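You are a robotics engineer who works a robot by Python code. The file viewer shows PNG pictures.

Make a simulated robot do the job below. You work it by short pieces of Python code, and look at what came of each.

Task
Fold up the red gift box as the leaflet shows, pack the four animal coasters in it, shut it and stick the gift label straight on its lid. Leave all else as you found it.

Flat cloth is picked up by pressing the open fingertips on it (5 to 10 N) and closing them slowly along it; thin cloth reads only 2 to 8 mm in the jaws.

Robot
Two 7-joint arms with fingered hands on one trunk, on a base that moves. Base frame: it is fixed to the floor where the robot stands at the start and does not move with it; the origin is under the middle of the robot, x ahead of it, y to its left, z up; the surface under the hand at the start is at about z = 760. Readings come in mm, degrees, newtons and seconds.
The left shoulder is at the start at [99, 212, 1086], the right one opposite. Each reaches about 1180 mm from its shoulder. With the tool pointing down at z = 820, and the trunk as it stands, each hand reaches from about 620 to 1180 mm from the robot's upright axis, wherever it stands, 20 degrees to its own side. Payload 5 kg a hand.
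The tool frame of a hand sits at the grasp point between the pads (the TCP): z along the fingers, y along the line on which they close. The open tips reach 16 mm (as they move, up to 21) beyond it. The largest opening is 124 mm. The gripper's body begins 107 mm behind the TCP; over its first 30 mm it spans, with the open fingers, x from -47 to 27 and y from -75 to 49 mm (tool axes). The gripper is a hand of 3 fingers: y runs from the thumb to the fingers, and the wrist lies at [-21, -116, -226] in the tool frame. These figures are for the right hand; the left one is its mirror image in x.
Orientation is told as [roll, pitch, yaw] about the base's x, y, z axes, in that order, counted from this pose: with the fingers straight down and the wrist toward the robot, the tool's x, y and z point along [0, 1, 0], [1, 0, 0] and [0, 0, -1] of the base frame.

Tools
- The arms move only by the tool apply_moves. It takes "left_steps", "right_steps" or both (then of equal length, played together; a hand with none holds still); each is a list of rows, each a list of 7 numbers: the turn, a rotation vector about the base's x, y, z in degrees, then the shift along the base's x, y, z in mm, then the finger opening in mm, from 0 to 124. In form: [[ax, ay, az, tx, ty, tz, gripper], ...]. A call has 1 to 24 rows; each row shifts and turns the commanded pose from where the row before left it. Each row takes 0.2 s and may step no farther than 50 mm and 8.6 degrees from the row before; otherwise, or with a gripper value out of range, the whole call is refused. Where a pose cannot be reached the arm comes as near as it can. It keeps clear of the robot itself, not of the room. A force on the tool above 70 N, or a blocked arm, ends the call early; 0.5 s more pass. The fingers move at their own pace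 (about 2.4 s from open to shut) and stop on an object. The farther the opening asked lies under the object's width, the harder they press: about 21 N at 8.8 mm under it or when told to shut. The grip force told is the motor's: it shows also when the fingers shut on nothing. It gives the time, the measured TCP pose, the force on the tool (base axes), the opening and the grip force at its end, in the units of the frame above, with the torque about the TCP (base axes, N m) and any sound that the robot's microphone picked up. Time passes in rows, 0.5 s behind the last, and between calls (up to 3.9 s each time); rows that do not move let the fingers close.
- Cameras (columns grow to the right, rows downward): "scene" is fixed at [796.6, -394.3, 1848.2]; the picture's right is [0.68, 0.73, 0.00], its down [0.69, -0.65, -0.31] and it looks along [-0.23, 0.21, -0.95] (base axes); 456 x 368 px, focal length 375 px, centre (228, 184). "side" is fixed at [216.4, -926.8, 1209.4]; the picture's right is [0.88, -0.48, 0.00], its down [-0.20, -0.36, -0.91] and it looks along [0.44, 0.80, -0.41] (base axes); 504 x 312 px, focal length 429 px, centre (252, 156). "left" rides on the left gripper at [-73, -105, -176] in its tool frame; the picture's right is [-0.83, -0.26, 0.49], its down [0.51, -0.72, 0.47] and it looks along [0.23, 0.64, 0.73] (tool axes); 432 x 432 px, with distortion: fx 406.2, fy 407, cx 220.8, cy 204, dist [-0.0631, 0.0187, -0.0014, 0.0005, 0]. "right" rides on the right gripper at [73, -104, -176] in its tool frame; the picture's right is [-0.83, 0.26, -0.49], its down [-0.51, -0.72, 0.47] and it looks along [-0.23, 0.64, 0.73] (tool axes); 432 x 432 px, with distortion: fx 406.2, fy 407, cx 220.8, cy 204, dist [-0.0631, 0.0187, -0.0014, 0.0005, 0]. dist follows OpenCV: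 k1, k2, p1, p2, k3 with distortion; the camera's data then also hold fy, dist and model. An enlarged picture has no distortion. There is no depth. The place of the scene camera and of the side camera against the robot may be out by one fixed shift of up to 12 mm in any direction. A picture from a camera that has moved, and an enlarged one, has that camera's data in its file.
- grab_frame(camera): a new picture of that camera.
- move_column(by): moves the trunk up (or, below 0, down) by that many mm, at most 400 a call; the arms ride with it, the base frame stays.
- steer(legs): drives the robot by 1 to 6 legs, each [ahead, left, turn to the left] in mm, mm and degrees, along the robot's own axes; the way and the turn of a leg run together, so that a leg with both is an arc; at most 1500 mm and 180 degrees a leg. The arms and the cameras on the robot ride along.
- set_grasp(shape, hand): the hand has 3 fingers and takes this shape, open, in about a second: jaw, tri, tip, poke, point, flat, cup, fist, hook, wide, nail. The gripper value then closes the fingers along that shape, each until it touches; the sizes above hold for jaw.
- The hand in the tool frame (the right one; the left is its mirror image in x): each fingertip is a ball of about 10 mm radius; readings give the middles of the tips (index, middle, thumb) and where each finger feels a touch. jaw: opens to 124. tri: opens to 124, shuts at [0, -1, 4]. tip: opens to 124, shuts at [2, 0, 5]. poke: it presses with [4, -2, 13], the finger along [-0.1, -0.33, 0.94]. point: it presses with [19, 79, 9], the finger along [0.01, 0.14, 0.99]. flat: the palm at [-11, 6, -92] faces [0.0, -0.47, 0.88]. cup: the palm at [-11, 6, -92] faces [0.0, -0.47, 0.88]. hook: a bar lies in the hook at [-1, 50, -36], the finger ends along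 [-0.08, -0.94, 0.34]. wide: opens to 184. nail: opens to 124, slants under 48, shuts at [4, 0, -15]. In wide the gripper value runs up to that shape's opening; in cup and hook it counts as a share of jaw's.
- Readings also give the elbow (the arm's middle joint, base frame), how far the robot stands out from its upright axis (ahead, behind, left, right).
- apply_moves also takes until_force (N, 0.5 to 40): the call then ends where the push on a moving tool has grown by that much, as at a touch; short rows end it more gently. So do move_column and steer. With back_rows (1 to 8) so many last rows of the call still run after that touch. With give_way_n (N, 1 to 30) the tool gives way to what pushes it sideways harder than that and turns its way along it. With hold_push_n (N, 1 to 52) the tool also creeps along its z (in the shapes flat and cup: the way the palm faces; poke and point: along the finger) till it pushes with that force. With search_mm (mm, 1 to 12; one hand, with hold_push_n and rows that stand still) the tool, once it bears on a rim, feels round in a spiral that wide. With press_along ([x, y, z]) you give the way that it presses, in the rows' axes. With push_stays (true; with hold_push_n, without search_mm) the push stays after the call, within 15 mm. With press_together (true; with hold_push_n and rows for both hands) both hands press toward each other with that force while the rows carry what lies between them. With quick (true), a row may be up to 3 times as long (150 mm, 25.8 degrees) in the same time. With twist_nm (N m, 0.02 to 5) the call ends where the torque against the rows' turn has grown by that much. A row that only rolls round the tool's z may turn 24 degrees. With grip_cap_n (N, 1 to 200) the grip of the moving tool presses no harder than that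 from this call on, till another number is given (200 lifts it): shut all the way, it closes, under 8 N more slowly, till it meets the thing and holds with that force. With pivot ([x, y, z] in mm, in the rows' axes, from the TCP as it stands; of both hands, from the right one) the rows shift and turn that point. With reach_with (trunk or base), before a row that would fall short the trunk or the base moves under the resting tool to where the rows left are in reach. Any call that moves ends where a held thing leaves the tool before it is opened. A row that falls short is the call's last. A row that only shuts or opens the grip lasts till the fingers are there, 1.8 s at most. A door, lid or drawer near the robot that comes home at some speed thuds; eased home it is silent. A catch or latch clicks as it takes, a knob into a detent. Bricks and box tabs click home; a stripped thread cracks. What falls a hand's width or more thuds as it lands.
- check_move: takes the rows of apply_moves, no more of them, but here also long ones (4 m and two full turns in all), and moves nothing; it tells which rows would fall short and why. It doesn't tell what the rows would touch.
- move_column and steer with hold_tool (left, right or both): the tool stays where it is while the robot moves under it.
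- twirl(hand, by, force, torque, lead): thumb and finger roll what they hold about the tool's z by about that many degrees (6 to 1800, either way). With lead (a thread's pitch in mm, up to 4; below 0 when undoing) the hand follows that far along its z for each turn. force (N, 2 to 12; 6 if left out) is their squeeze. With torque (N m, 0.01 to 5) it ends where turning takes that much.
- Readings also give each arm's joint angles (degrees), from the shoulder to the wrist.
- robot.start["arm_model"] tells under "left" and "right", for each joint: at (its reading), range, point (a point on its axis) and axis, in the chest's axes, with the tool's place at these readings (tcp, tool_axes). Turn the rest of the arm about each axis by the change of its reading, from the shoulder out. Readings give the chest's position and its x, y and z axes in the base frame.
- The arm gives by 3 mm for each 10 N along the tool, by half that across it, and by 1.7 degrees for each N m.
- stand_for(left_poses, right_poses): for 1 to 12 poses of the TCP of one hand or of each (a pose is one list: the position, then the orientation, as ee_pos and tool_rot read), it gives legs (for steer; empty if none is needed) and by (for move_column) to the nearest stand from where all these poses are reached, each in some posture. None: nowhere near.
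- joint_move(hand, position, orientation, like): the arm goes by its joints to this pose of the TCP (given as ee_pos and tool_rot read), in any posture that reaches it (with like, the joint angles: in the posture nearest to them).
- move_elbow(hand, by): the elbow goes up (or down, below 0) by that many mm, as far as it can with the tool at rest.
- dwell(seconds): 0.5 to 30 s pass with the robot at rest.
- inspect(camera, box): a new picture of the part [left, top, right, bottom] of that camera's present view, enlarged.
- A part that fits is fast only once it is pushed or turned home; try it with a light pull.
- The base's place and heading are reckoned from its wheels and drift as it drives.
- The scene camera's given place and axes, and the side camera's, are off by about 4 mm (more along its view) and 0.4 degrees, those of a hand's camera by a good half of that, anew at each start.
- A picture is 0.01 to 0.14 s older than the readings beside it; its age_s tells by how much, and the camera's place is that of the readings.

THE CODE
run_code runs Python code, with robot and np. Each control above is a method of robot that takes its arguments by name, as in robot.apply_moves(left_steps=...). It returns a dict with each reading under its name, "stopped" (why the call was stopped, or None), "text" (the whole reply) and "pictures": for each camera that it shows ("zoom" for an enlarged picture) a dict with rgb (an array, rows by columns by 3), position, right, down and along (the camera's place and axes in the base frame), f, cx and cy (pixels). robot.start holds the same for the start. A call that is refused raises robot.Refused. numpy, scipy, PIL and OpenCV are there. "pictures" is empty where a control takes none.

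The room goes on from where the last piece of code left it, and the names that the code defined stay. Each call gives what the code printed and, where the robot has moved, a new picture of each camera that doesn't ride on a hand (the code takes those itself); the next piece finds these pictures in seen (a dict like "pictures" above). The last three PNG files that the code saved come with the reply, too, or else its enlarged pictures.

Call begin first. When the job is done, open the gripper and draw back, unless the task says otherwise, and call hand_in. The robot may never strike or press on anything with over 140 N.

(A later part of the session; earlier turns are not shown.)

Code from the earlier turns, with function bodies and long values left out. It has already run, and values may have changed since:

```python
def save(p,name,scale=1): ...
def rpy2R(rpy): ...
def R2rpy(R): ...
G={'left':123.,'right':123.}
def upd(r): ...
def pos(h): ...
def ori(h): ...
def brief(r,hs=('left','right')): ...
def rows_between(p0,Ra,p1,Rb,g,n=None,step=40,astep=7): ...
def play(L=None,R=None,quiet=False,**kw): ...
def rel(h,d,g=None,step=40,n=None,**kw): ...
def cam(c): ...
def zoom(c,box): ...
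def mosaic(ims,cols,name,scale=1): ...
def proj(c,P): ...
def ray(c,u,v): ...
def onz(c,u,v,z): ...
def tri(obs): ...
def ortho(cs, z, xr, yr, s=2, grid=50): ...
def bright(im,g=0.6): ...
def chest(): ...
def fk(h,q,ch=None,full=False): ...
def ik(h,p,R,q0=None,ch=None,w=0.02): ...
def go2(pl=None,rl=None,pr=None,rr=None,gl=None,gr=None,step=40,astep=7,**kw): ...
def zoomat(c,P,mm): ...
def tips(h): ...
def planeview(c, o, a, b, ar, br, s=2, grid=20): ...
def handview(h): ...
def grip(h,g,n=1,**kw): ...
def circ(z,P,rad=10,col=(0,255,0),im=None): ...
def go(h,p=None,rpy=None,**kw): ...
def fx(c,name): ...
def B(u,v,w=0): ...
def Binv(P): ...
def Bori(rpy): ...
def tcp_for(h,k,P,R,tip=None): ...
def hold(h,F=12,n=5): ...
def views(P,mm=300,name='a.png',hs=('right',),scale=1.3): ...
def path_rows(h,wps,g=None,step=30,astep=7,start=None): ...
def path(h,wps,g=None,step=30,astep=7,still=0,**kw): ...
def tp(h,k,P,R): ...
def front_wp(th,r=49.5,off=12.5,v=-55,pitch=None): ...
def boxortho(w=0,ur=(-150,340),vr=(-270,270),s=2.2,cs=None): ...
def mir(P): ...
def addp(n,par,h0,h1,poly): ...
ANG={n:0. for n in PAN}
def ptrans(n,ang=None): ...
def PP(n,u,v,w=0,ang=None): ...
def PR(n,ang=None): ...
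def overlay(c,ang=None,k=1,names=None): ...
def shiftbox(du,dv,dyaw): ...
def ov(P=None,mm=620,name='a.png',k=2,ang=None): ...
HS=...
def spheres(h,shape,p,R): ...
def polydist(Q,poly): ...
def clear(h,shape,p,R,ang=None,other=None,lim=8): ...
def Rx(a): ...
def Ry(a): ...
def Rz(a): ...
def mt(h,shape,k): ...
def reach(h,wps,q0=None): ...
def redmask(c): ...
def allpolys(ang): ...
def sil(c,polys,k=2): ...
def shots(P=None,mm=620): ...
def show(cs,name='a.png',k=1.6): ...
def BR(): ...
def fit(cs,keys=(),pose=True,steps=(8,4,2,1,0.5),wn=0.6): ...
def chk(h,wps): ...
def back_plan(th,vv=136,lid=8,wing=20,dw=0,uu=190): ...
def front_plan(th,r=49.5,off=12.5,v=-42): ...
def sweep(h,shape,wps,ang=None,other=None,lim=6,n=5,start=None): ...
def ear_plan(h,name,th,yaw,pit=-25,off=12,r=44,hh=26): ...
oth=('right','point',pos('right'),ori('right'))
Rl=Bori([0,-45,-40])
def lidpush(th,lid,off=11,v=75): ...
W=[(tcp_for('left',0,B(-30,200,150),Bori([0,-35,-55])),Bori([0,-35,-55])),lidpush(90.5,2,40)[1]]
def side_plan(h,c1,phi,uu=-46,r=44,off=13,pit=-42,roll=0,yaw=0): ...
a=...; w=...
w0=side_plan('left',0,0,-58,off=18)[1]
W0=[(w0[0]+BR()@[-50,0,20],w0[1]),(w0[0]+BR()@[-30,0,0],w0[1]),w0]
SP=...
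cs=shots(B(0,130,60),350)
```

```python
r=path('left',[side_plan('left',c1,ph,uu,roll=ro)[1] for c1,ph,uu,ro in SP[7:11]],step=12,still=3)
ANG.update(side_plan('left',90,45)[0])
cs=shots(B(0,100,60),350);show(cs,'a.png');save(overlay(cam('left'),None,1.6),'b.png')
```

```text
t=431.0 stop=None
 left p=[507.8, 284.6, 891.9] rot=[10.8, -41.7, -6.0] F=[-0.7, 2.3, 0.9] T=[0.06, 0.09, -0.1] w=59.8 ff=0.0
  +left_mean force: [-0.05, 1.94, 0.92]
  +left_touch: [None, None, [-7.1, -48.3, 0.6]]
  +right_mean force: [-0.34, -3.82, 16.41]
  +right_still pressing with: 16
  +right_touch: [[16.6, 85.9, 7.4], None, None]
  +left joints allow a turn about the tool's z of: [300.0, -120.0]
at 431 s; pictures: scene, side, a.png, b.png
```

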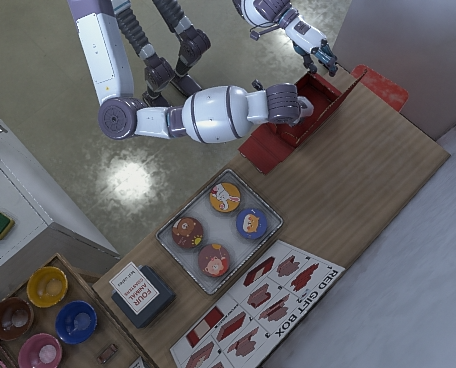

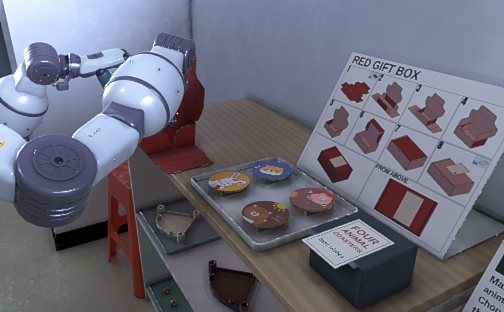

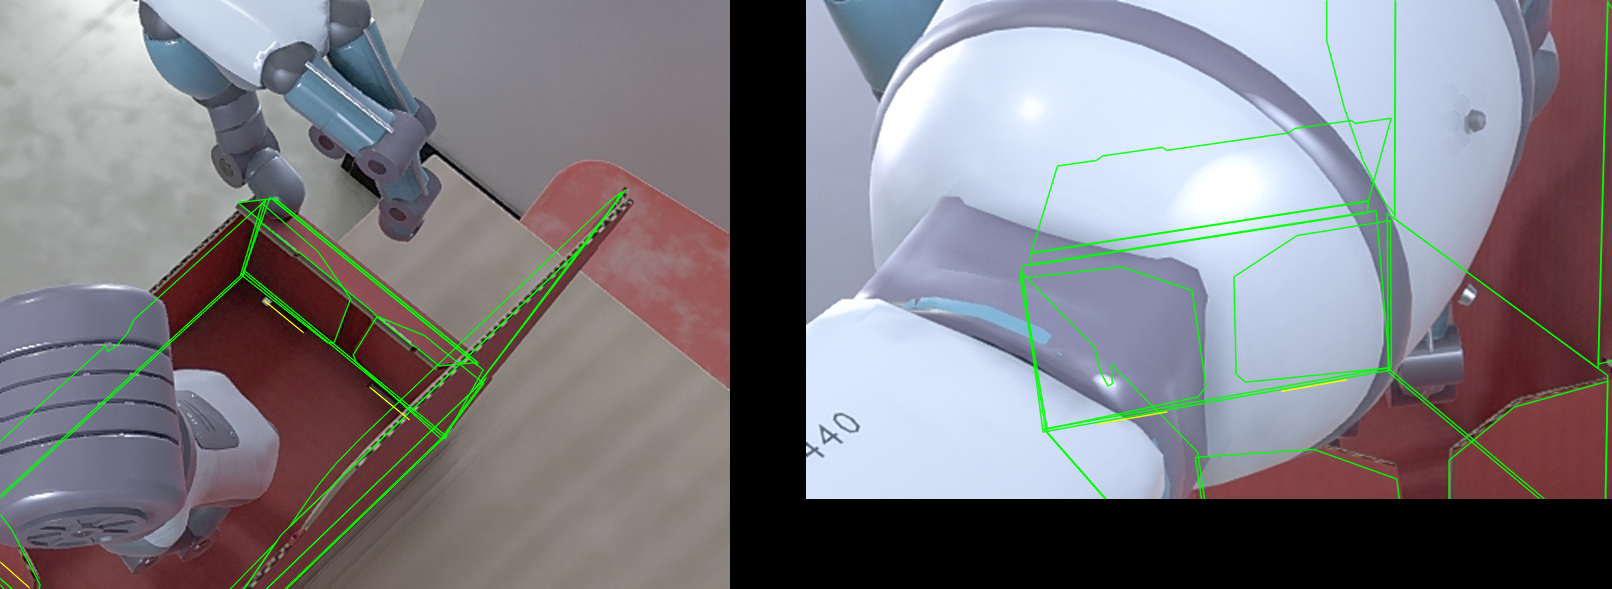

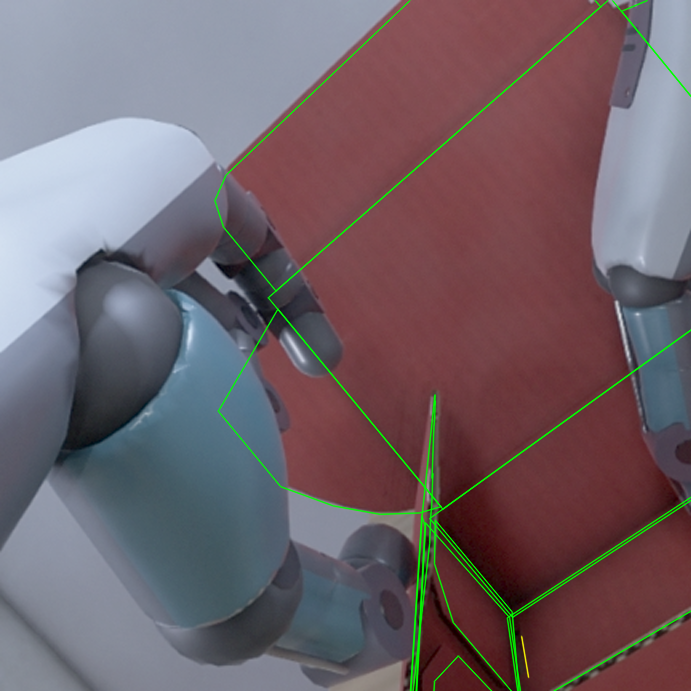

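```python
r=path('left',[side_plan('left',c1,ph,uu,roll=ro)[1] for c1,ph,uu,ro in SP[11:]],step=10,still=3)
ANG.update(side_plan('left',91,90)[0])
cs=shots(B(0,100,60),300);show(cs,'a.png');save(overlay(cam('left'),None,1.6),'b.png')
```

```text
t=432.9 stop=None
 left p=[508.7, 261.0, 864.1] rot=[0.0, -41.7, 1.5] F=[-0.7, -0.7, 1.8] T=[-0.02, 0.03, 0.02] w=60.2 ff=0.2
  +left_mean force: [0.29, -0.38, 1.51]
  +left_touch: [None, None, [-1.9, -47.9, 0.8]]
  +right_mean force: [-0.29, -3.16, 15.49]
  +right_still pressing with: 16
  +right_touch: [[17.3, 85.6, 6.8], None, None]
  +left joints allow a turn about the tool's z of: [310.0, -110.0]
at 433 s; pictures: scene, side, a.png, b.png
```

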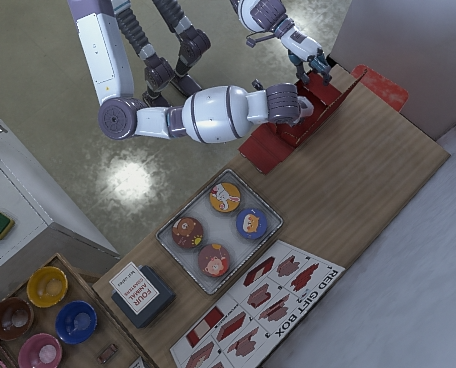

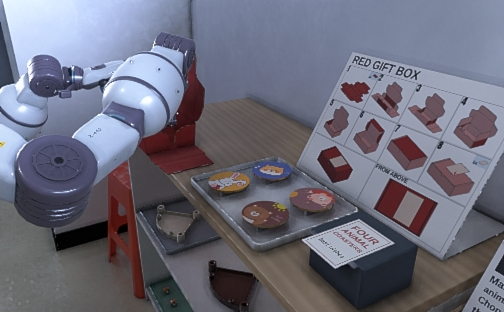

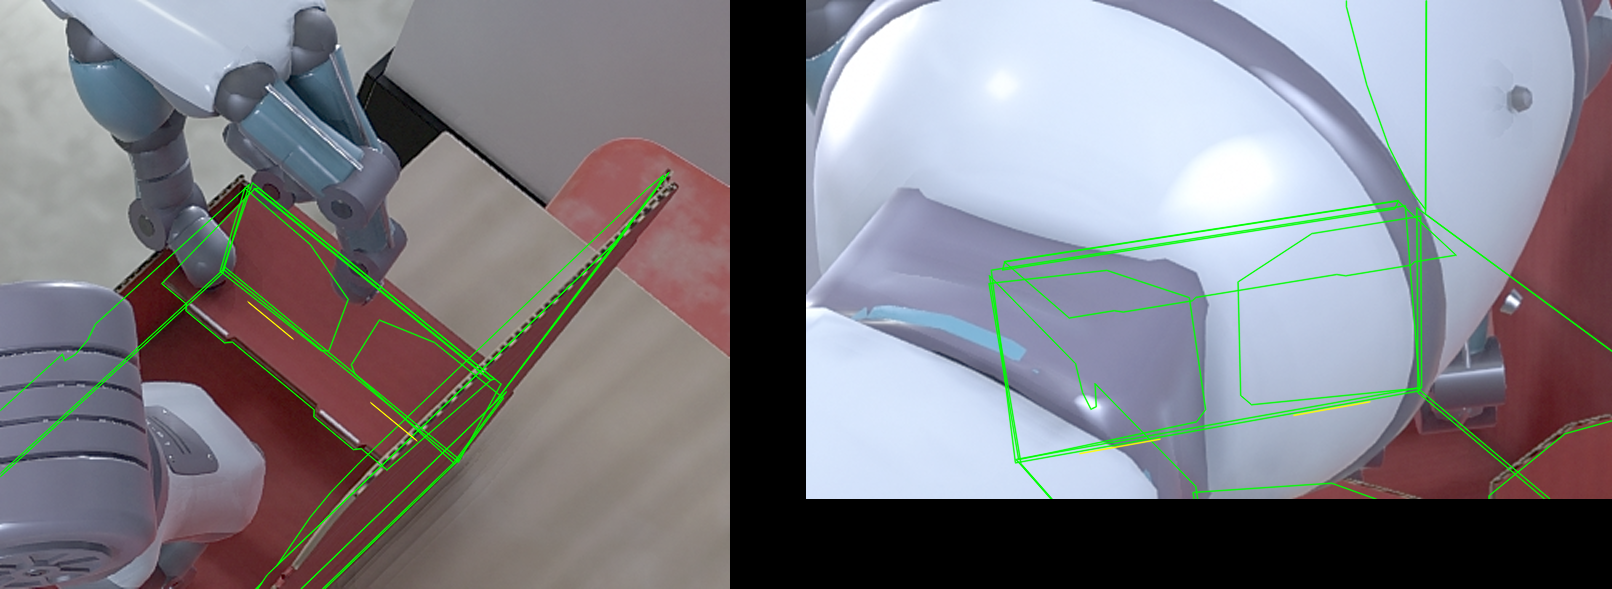

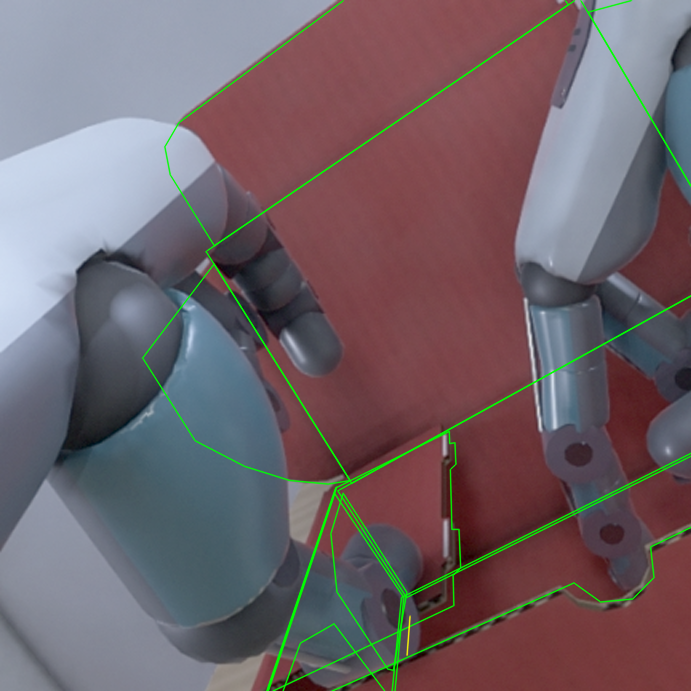

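```python
RB=[(90,76,0),(87,64,4),(78,54,8),(66,48,12),(54,42,14),(44,34,14)]
W=[side_plan('left',c1,ph,-51,roll=ro)[1] for c1,ph,ro in RB];w=W[-1];W+=[(w[0]+BR()@[-50,10,10],w[1]),(w[0]+BR()@[-110,10,10],w[1])]
r=path('left',W,step=12,still=2)
ANG.update(outL=60,topL=24,inL=22,feL=80,beL=80)
c=cam('left');cs=shots(B(0,130,60),300)
fit([c,cs[0]],['outL','topL','inL'],pose=False)
show(cs,'a.png');save(overlay(c,None,1.6),'b.png')
```

```text
t=439.0 stop=None
 left p=[410.9, 383.3, 883.5] rot=[18.4, -40.7, -10.7] F=[0.1, -0.1, -0.5] T=[0.03, -0.01, 0.0] w=60.2 ff=0.1
  +left hand out of reach, approached as far as the arm can: row 1 (row 1: joint 4 at its end (1 is at the shoulder); short by 7.0 mm and 0.0 degrees)
  +right_still pressing with: 16
  +right_touch: [[17.4, 85.8, 6.8], None, None]
  +left joints allow a turn about the tool's z of: [290.0, -130.0]
!! off [16.1  0.4 -0.9] None [39.4, 28.2, -15.8, 143.8, -12.2, -69.7, 22.3]
fit [526. 204.] 1.5 {'outL': 66.4, 'topL': 23.7, 'inL': 21.5} 23246
at 439 s; pictures: scene, side, a.png, b.png
```

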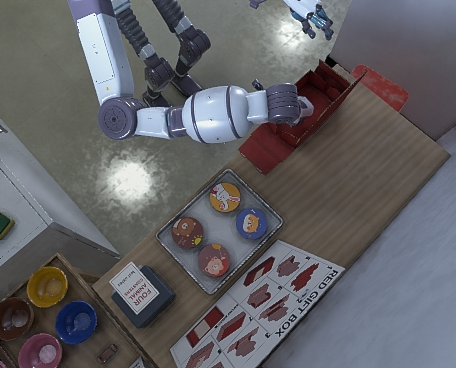

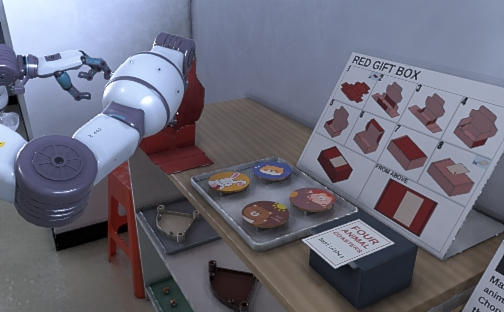

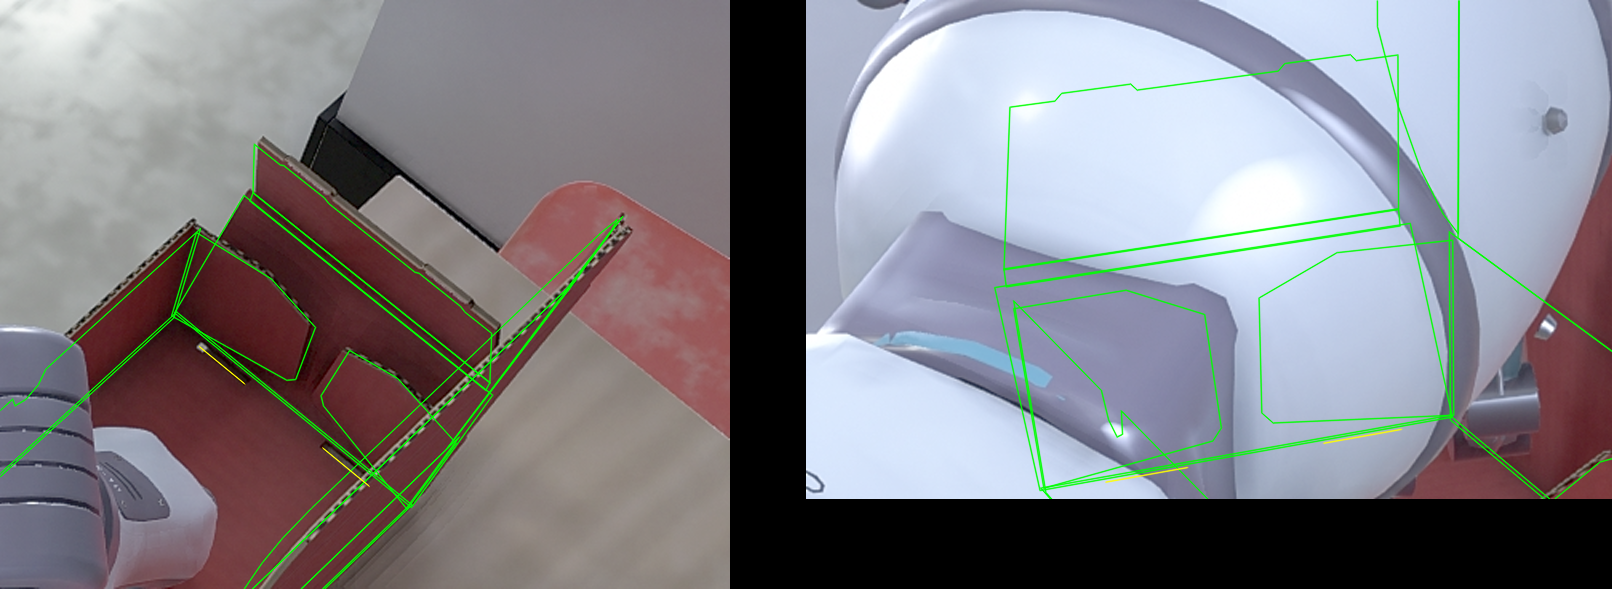

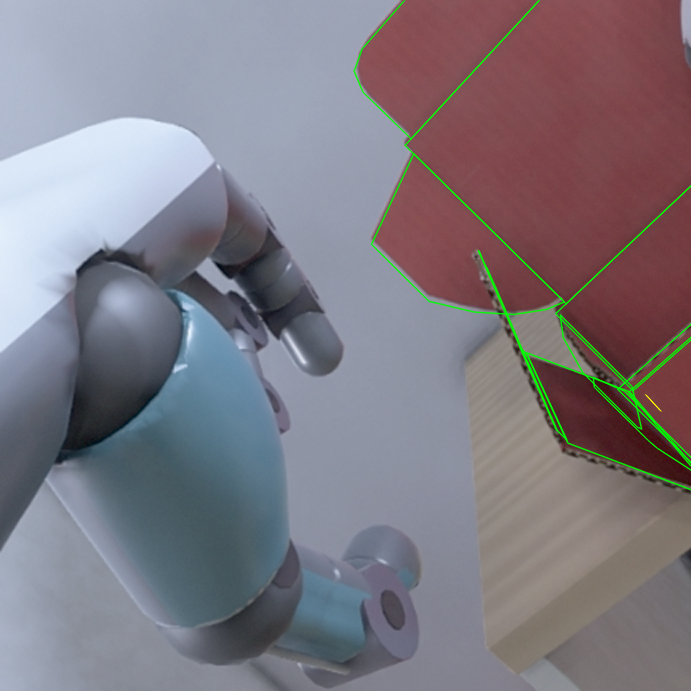

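```python
def mixshape(kind,g):
    ks={'jaw':[0,40,120],'tip':[0,60,120]}[kind];g=np.clip(g,0,120);i=0 if g<=ks[1] else 1
    t=(g-ks[i])/(ks[i+1]-ks[i]);A=np.array(HS[kind+str(ks[i])],float);Bq=np.array(HS[kind+str(ks[i+1])],float)
    HS['tmp']=[list(x) for x in A+(Bq-A)*t];return 'tmp'
def roll_plan(h,c1,phi,hT=None,g=None,pit=None,r=42,off=11.5,uu=-3,offT=13,yaw=86):
    s='L' if h=='left' else 'R';sg=1 if s=='L' else -1
    a=dict(ANG);a['out'+s]=c1;a['top'+s]=phi*0.51;a['in'+s]=phi*0.49
    for e in ('fe','be'): a[e+s]=max(a[e+s],min(90,c1))
    F=Binv(PP('in'+s,uu,sg*(177.3+r),-off,a))
    if hT is not None:
        T=Binv(PP('out'+s,uu,sg*(107.5+hT),-offT,a));d=F-T;g=np.linalg.norm(d)-19;pit=-np.degrees(np.arctan2(d[2],abs(d[1])))
    R=Bori([0,pit,-sg*yaw]);p=B(*F)-R@np.array([0,g/2+8.7,5])
    return a,(p,R,float(max(g,0))),pit
RP=[dict(c1=66,phi=45,g=50,pit=-36,off=24),dict(c1=66,phi=45,g=50,pit=-36),dict(c1=73,phi=53,g=50,pit=-35),dict(c1=80,phi=62,g=50,pit=-33),dict(c1=86,phi=74,g=50,pit=-30),
 dict(c1=90,phi=88,hT=48),dict(c1=90,phi=104,hT=46),dict(c1=90,phi=120,hT=42),dict(c1=90,phi=134,hT=38),dict(c1=90,phi=147,hT=33),dict(c1=90,phi=158,hT=29),dict(c1=90,phi=168,hT=26),dict(c1=90,phi=178,hT=24)]
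for q in RP:
    a,w,pit=roll_plan('left',**q);print(q['c1'],q['phi'],round(w[2]),round(pit),clear('left',mixshape('jaw',w[2]),w[0],w[1],a,oth,lim=10))
w0=roll_plan('left',**RP[0])[1]
W0=[(w0[0]+BR()@[-30,70,30],Bori([0,-36,-70]),50),(w0[0]+BR()@[0,25,8],w0[1],50),w0]
sweep('left',mixshape('jaw',50),W0,other=oth,lim=10)
chk('left',W0+[roll_plan('left',**q)[1] for q in RP[1:]]);print(reach('left',W0+[roll_plan('left',**RP[-1])[1]]))
```

```text
66 45 50 -36 md1/inL:9 md2/inL:10
66 45 50 -36 md1/inL:-3 md2/inL:-3 ix2/inL:-1 ix1/inL:9
73 53 50 -35 ix2/inL:-1 md2/inL:0 md1/inL:1
80 62 50 -33 ix2/inL:0 md2/inL:0 md1/inL:6
86 74 50 -30 md2/inL:-1 ix2/inL:0 th2/outL:10
90 88 47 -29 md2/inL:-1 ix2/inL:0 th2/outL:1 th2/feL:4 th2/topL:8
90 104 44 -20 md2/inL:-1 ix2/inL:0 th2/outL:0 th2/feL:3 th2/topL:8
90 120 41 -12 md2/inL:-2 th2/outL:0 ix2/inL:0 th2/feL:3 th2/topL:9
90 134 36 -7 md2/inL:-2 th2/outL:0 ix2/inL:0 th2/feL:3 th1/outL:9 th2/topL:9 th1/topL:9 th2/beL:10
90 147 30 -3 md2/inL:-2 th2/outL:0 ix2/inL:0 th2/feL:3 th1/outL:7 th1/topL:9 th2/beL:9 th2/topL:9
90 158 24 -1 md2/inL:-3 th2/outL:0 ix2/inL:0 th2/feL:3 th1/outL:6 th1/topL:8 th2/beL:8 th1/feL:9 th2/topL:10
90 168 17 1 md2/inL:-3 th2/outL:-1 ix2/inL:0 th2/feL:2 th1/outL:4 th1/feL:7 th1/topL:8 th2/beL:8 md2/beL:8
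90 178 10 3 md2/inL:-3 th2/outL:-1 ix2/inL:-1 md2/beL:1 th2/feL:2 th1/outL:3 ix2/feL:4 md2/outL:4 th1/feL:6 th1/topL:6 th2/inL:6 ix2/outL:7 th2/beL:7 ix1/inL:8 th1/inL:9
every row is in reach
left fingertips at the last pose, as now bent (base frame): [[523.0, 267.0, 792.0], [532.0, 309.0, 846.0], [515.0, 348.0, 798.0]]
(['e0 m44 el[20, 725, 826]', 'e0 m35 el[98, 695, 850]', 'e0 m37 el[101, 684, 841]', 'e0 m44 el[190, 692, 983]'], array([101.50833178,  43.61776209, -67.6177754 ,  92.08144051,
        96.04903844, -70.89237165, -43.13108541]))
at 439 s; pictures: scene, side
```

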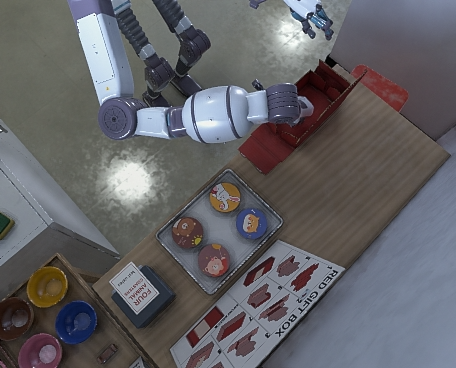

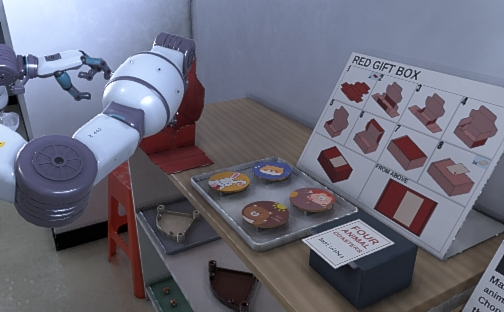

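```python
go('left',[440,470,900],[0,-38,-40],quiet=True)
upd(robot.set_grasp(shape='jaw',hand='left'));G['left']=50;grip('left',50,3,quiet=True)
for q in RP: q['yaw']=89
w0=roll_plan('left',**RP[0])[1]
W0=[(w0[0]+BR()@[-30,70,30],Bori([0,-36,-70]),50),(w0[0]+BR()@[0,25,8],w0[1],50),w0]
sweep('left',mixshape('jaw',50),W0,other=oth,lim=8)
path('left',W0,step=25,quiet=True)
r=path('left',[roll_plan('left',**q)[1] for q in RP[1:8]],step=12,still=3)
ANG.update(roll_plan('left',**RP[7])[0])
cs=shots(B(0,100,60),260);show(cs,'a.png');save(overlay(cam('left'),None,1.6),'b.png');print(Binv(tips('left')).round(1))
```

```text
t=450.3 stop=None
 left p=[518.9, 295.1, 817.4] rot=[0.3, -12.2, -87.6] F=[0.1, 3.8, 4.3] T=[0.02, -0.02, 0.0] w=44.2 ff=5.1
  +left_mean force: [0.37, 4.4, 4.48]
  +left_touch: [None, [17.6, 28.2, 14.6], [-0.1, -22.3, 5.8]]
  +right_mean force: [0.35, -3.04, 15.77]
  +right_still pressing with: 16
  +right_touch: [[16.9, 85.9, 7.3], None, None]
  +left joints allow a turn about the tool's z of: [130.0, -200.0]
[[-12.8  62.3  56.4]
 [ 11.7  61.5  57.2]
 [ -5.3 120.9  44.7]]
at 450 s; pictures: scene, side, a.png, b.png
```

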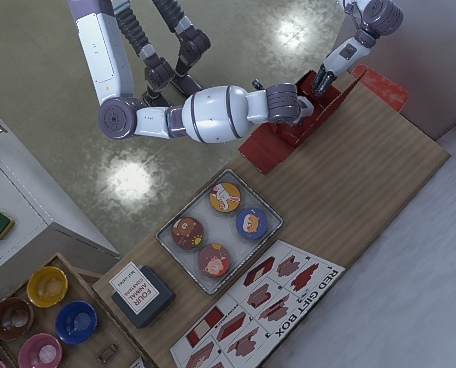

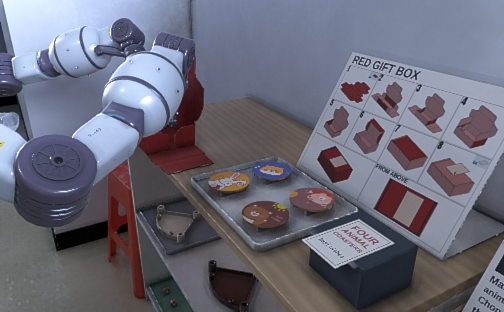

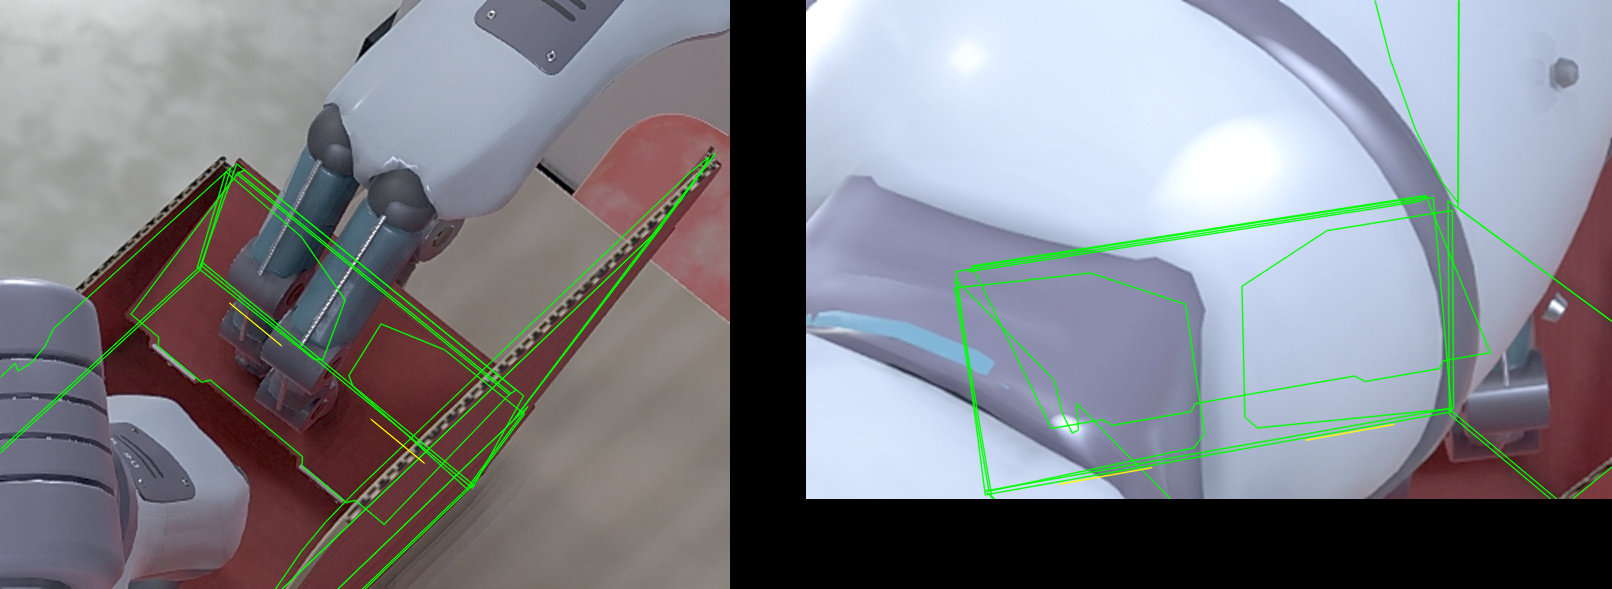

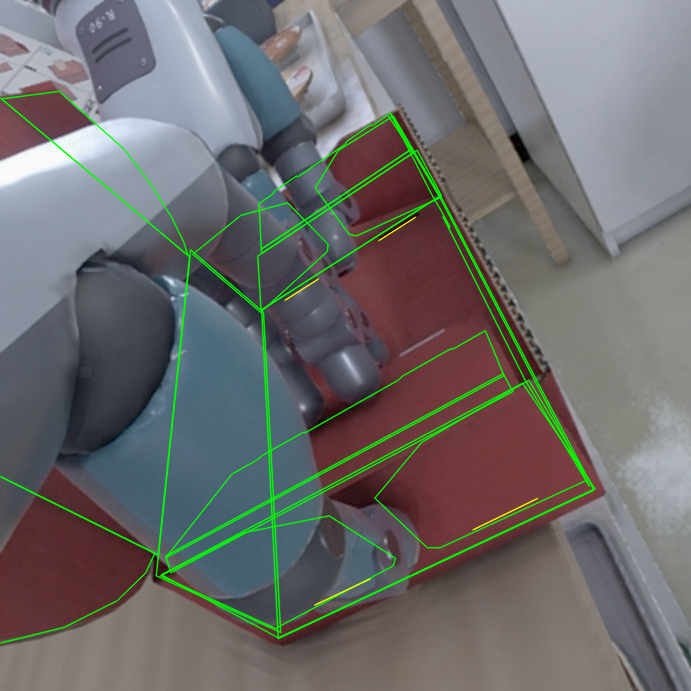

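```python
W=[roll_plan('left',**q,offT=14.5)[1] for q in RP[8:12]]
r=path('left',W,step=8,still=3,grip_cap_n=15)
print(r['text'][-300:]);print(Binv(tips('left')).round(1))
ANG.update(roll_plan('left',**RP[11])[0])
cs=shots(B(0,100,40),220);show(cs,'a.png');save(bright(cam('left')),'b.png',1.6);save(bright(cam('right')),'c.png',1.6)
```

```text
t=452.1 stop=stopped in row 7 (left hand): the held thing left the tool; the commanded pose is now the measured one
 left p=[520.7, 302.1, 792.0] rot=[-0.1, 0.3, -87.5] F=[-0.8, -1.6, 0.8] T=[-0.03, 0.03, 0.0] w=35.7 ff=5.1
  +left_mean force: [-0.48, -0.88, 2.39]
  +left_touch: [[-8.6, 18.9, 7.7], None, [-1.6, -13.7, 2.8]]
  +right_mean force: [-0.03, -2.6, 15.53]
  +right_still pressing with: 16
  +right_touch: [[16.8, 86.3, 7.0], None, None]
  +left joints allow a turn about the tool's z of: [140.0, -200.0]
  +stopped in row 7 (left hand): the held thing left the tool; the commanded pose is now the measured one
ding: [-249.5, 169.0, 0.2]
stands out: [839.0, 294.0, 579.0, 516.0]
chest position: [-167.7, 173.6, 1128.4]
chest axes: [[0.8234, 0.0049, -0.5674], [-0.0057, 1.0, 0.0004], [0.5674, 0.0029, 0.8234]]
stopped in row 7 (left hand): the held thing left the tool; the commanded pose is now the measured one
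[[-10.4  72.1  25.1]
 [ 12.9  70.3  24.7]
 [ -4.9 122.6  25.8]]
at 452 s; pictures: scene, side, a.png, b.png, c.png
```

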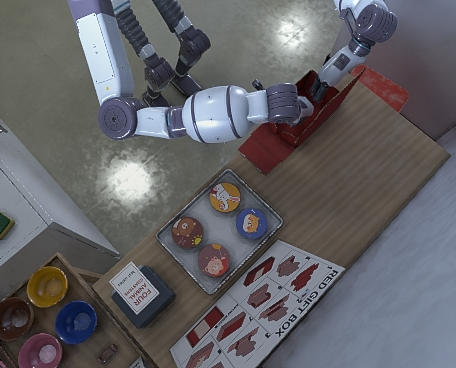

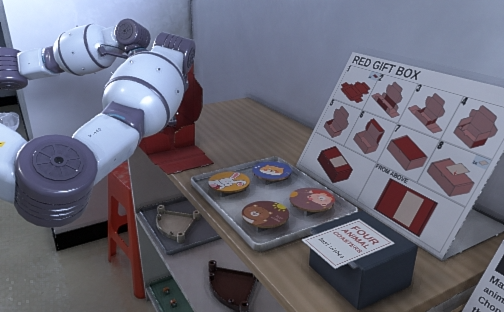

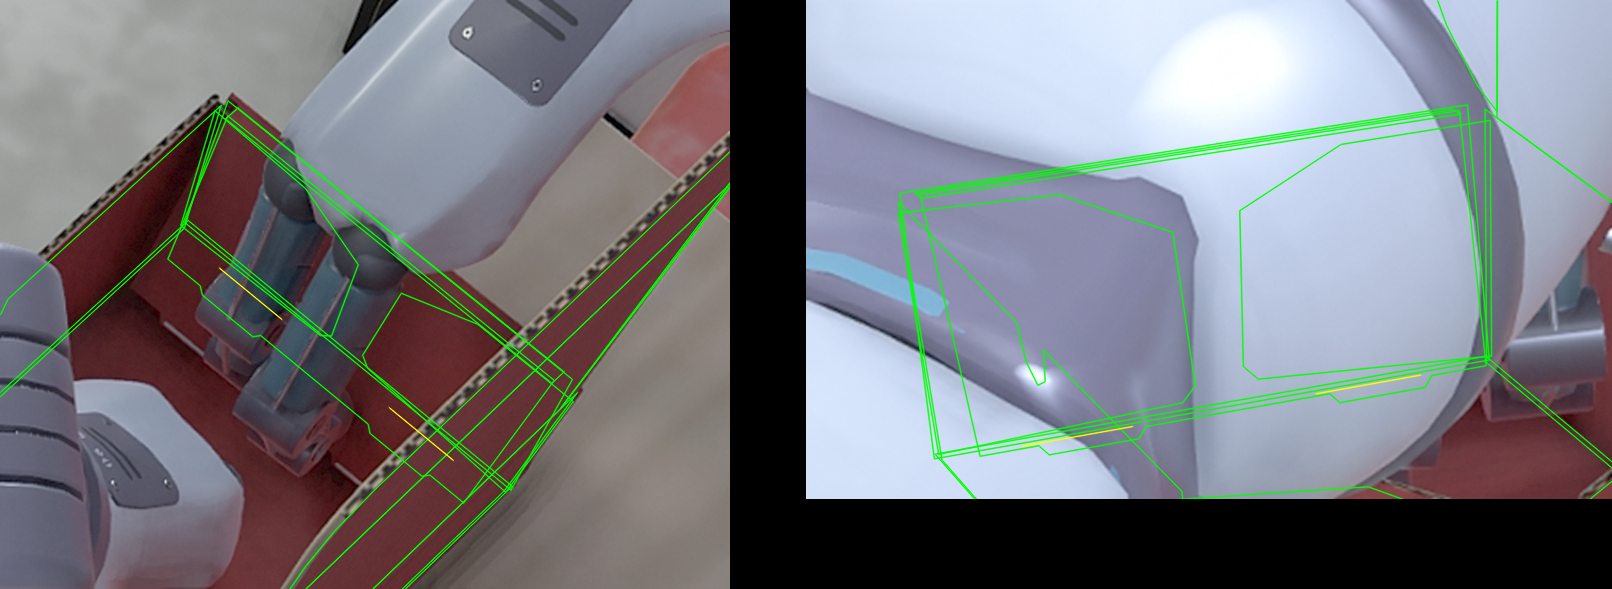

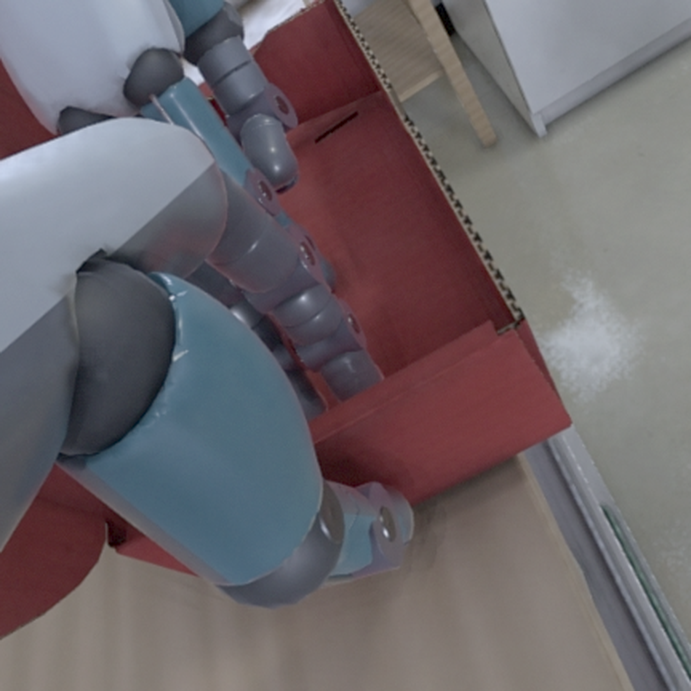

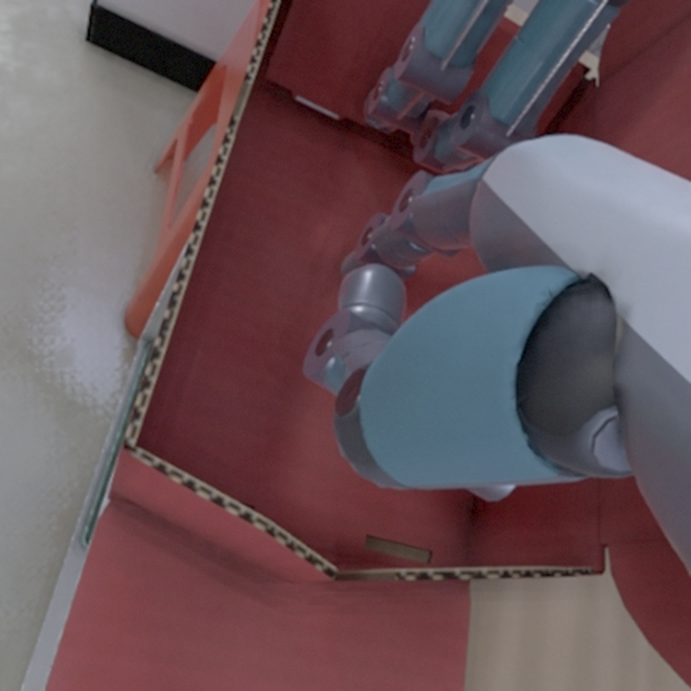

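```python
dv=BR()@np.array([0,1.,0])
for g in (26,18,10):
    r=play(L=[[0,0,0,*(dv*1.4+[0,0,-0.3]),g+4],[0,0,0,*(dv*1.4+[0,0,-0.3]),g]]+[[0]*6+[g]]*3)
    print(Binv(tips('left')).round(1))
    if r['left_finger_force']>13: break
cs=shots(B(0,100,40),220);show(cs,'a.png');save(bright(cam('left')),'b.png',1.6);save(bright(cam('right')),'c.png',1.6)
```

```text
t=453.9 stop=None
 left p=[520.6, 304.4, 790.0] rot=[-0.1, 0.5, -87.5] F=[-0.2, -1.6, 1.5] T=[-0.02, 0.03, -0.02] w=26.2 ff=1.6
  +left_mean force: [-0.28, 0.65, 1.04]
  +left_touch: [[-7.5, 13.9, 7.7], None, [-0.1, -11.8, 4.3]]
  +right_mean force: [0.3, -2.14, 16.11]
  +right_still pressing with: 16
  +right_touch: [[17.1, 85.8, 7.5], None, None]
  +left joints allow a turn about the tool's z of: [140.0, -200.0]
[[ -9.9  78.5  21.7]
 [ 12.6  76.2  22.6]
 [ -3.4 122.   23.8]]
t=455.4 stop=None
 left p=[520.9, 307.1, 790.1] rot=[0.0, 0.1, -87.3] F=[0.1, -2.3, 1.6] T=[-0.08, -0.01, -0.01] w=23.2 ff=13.2
  +left_mean force: [-0.17, -2.61, 0.67]
  +left_touch: [[-8.4, 14.0, 7.1], [15.6, 14.1, 6.6], [-1.5, -10.6, 1.2]]
  +right_mean force: [0.08, -1.98, 15.52]
  +right_still pressing with: 16
  +right_touch: [[17.2, 85.7, 6.4], None, None]
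  +left joints allow a turn about the tool's z of: [140.0, -200.0]
[[-11.   82.   22. ]
 [ 14.   81.2  23.8]
 [ -2.9 121.2  23.9]]
at 455 s; pictures: scene, side, a.png, b.png, c.png
```

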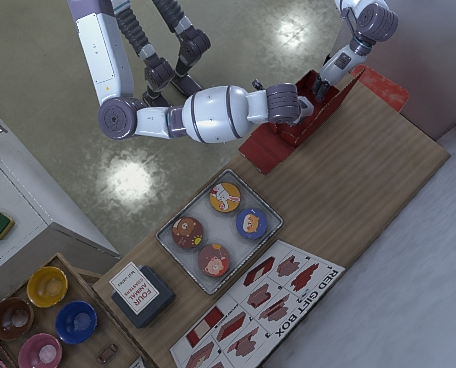

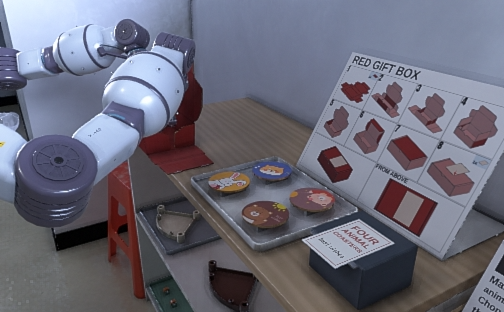

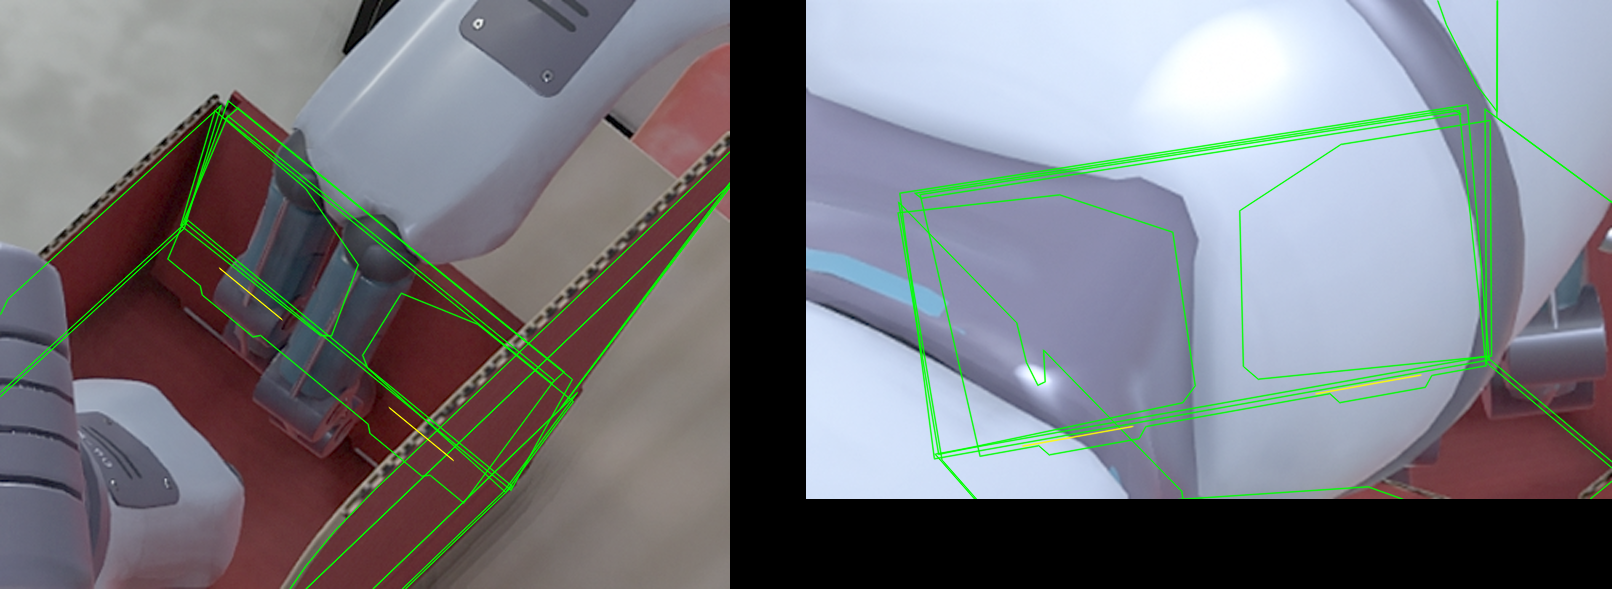

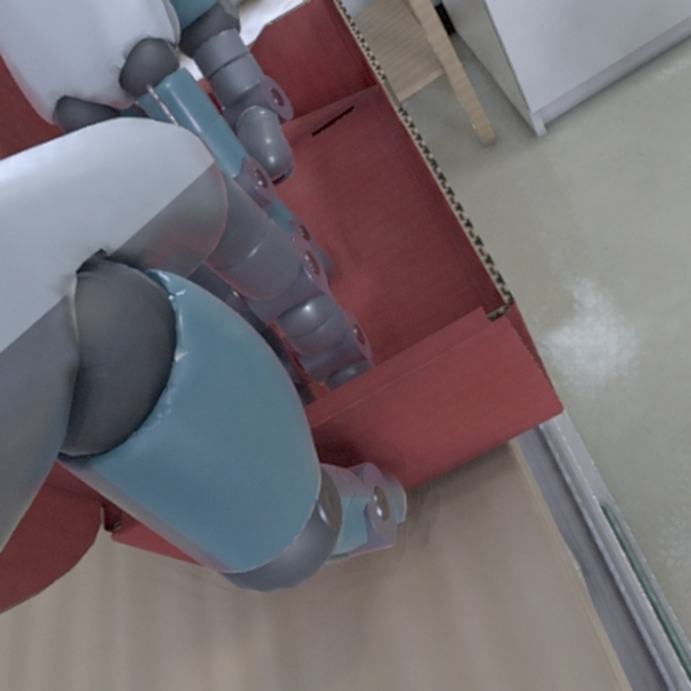

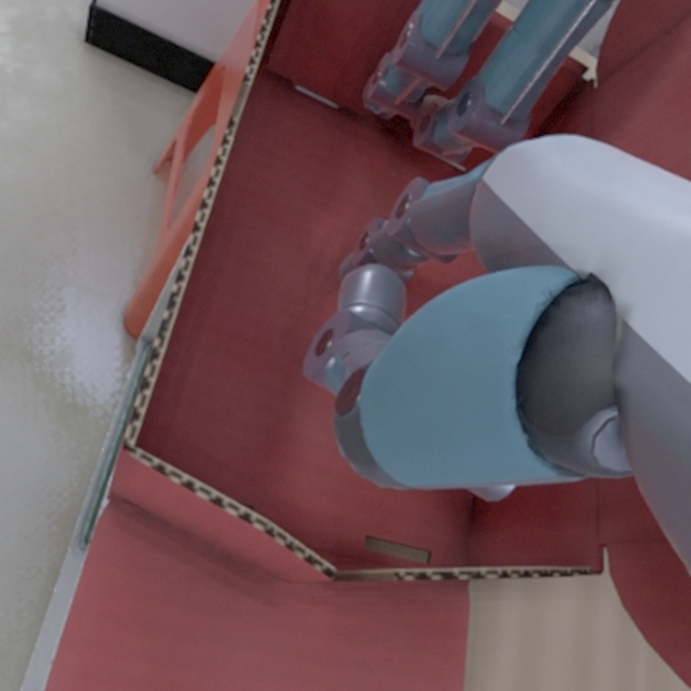

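```python
z1=zoom('left',[270,150,370,250]);z2=zoom('right',[150,0,300,130]);z3=zoomat('scene',B(-55,100,40),90);z4=zoom('left',[20,280,140,400])
mosaic([bright(z,0.5) for z in (z1,z2,z3,z4)],2,'a.png',1.5)
```

```text
at 455 s; pictures: a.png
```

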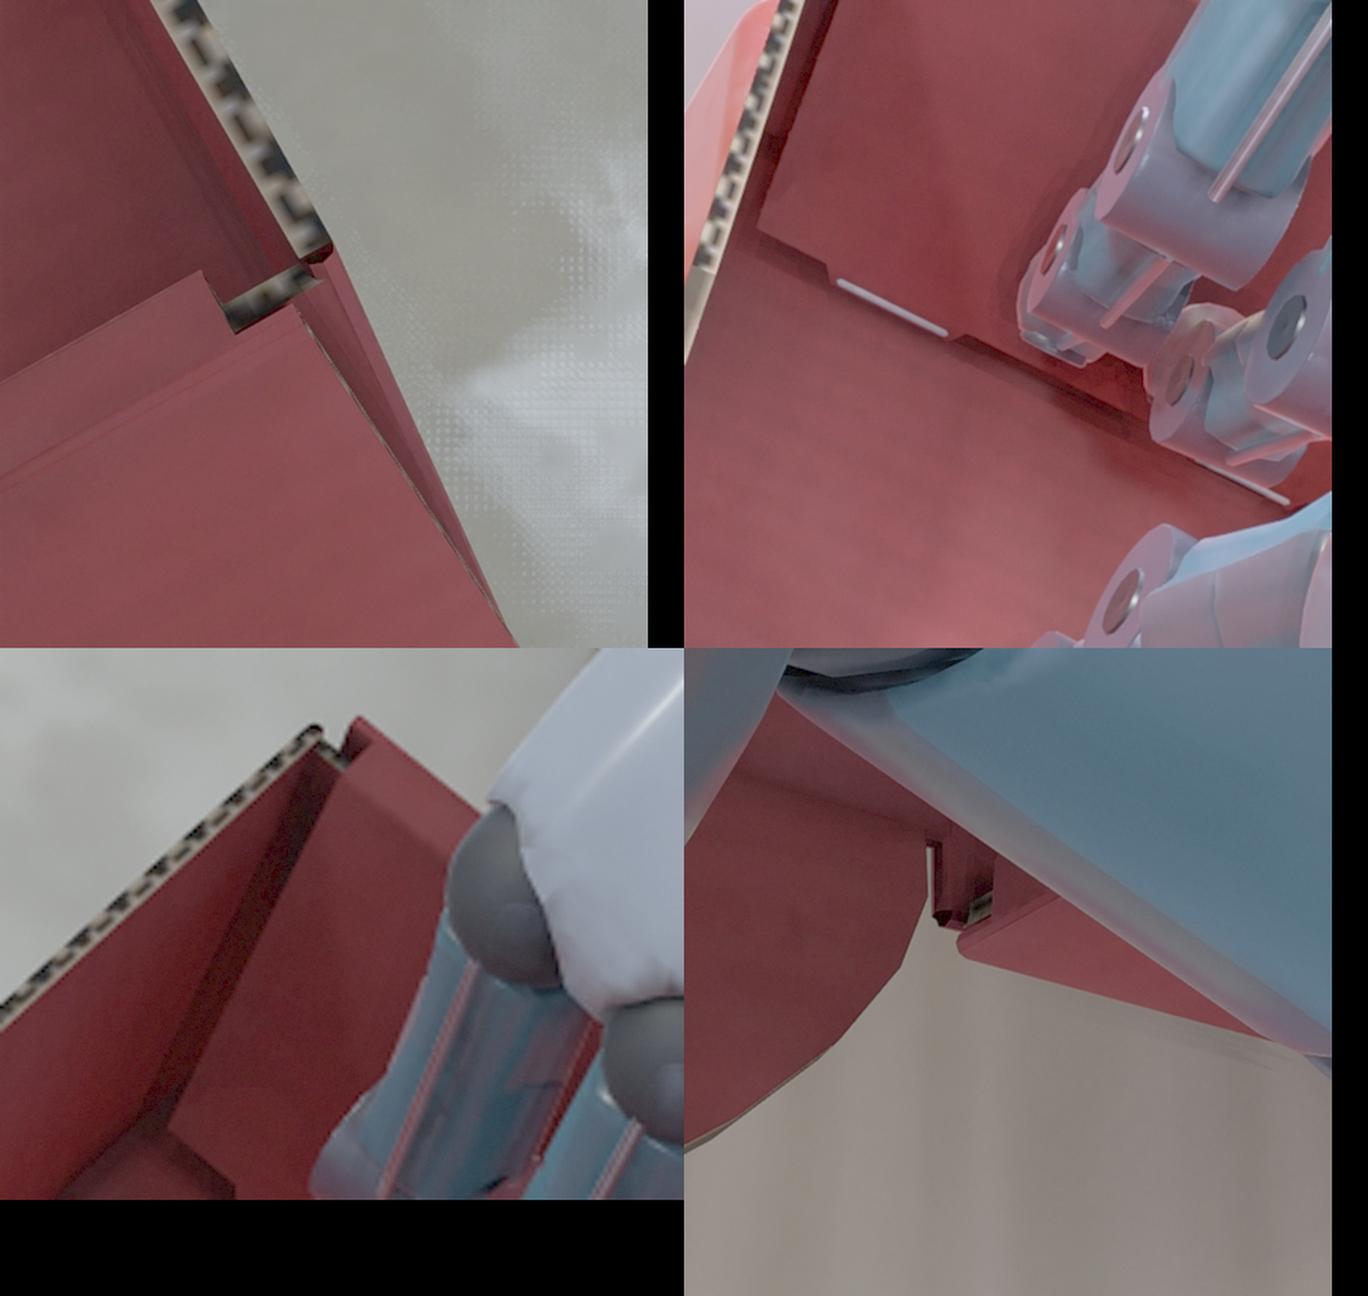

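```python
r=play(L=[[0,0,0,*(dv*0.7),12],[0,0,0,*(dv*0.7),6]]+[[0]*6+[6]]*5,grip_cap_n=30)
print(Binv(tips('left')).round(1));print(r['text'][-200:])
z1=zoom('left',[270,150,370,250]);z2=zoom('right',[150,0,300,130]);z3=zoomat('scene',B(-30,100,30),150)
mosaic([bright(z,0.5) for z in (z1,z2,z3)],3,'a.png',1.2)
```

```text
t=457.2 stop=None
 left p=[520.9, 308.8, 789.1] rot=[0.0, 0.2, -87.3] F=[-0.8, -2.1, -0.9] T=[-0.07, 0.0, 0.03] w=20.7 ff=21.0
  +left_mean force: [-0.43, -2.27, -0.1]
  +left_touch: [[-8.4, 10.6, 5.7], [14.6, 12.4, 6.3], [-0.8, -7.9, 2.3]]
  +right_mean force: [0.08, -2.21, 15.92]
  +right_still pressing with: 16
  +right_touch: [[16.6, 85.9, 7.3], None, None]
  +left joints allow a turn about the tool's z of: [140.0, -200.0]
[[-10.9  86.6  21.2]
 [ 13.   86.4  21.8]
 [ -4.3 120.7  24.2]]
heading: [-249.5, 169.0, 0.2]
stands out: [839.0, 294.0, 582.0, 516.0]
chest position: [-167.6, 173.5, 1128.4]
chest axes: [[0.8234, 0.0049, -0.5675], [-0.0056, 1.0, 0.0004], [0.5675, 0.0029, 0.8234]]
at 459 s; pictures: scene, side, a.png
```

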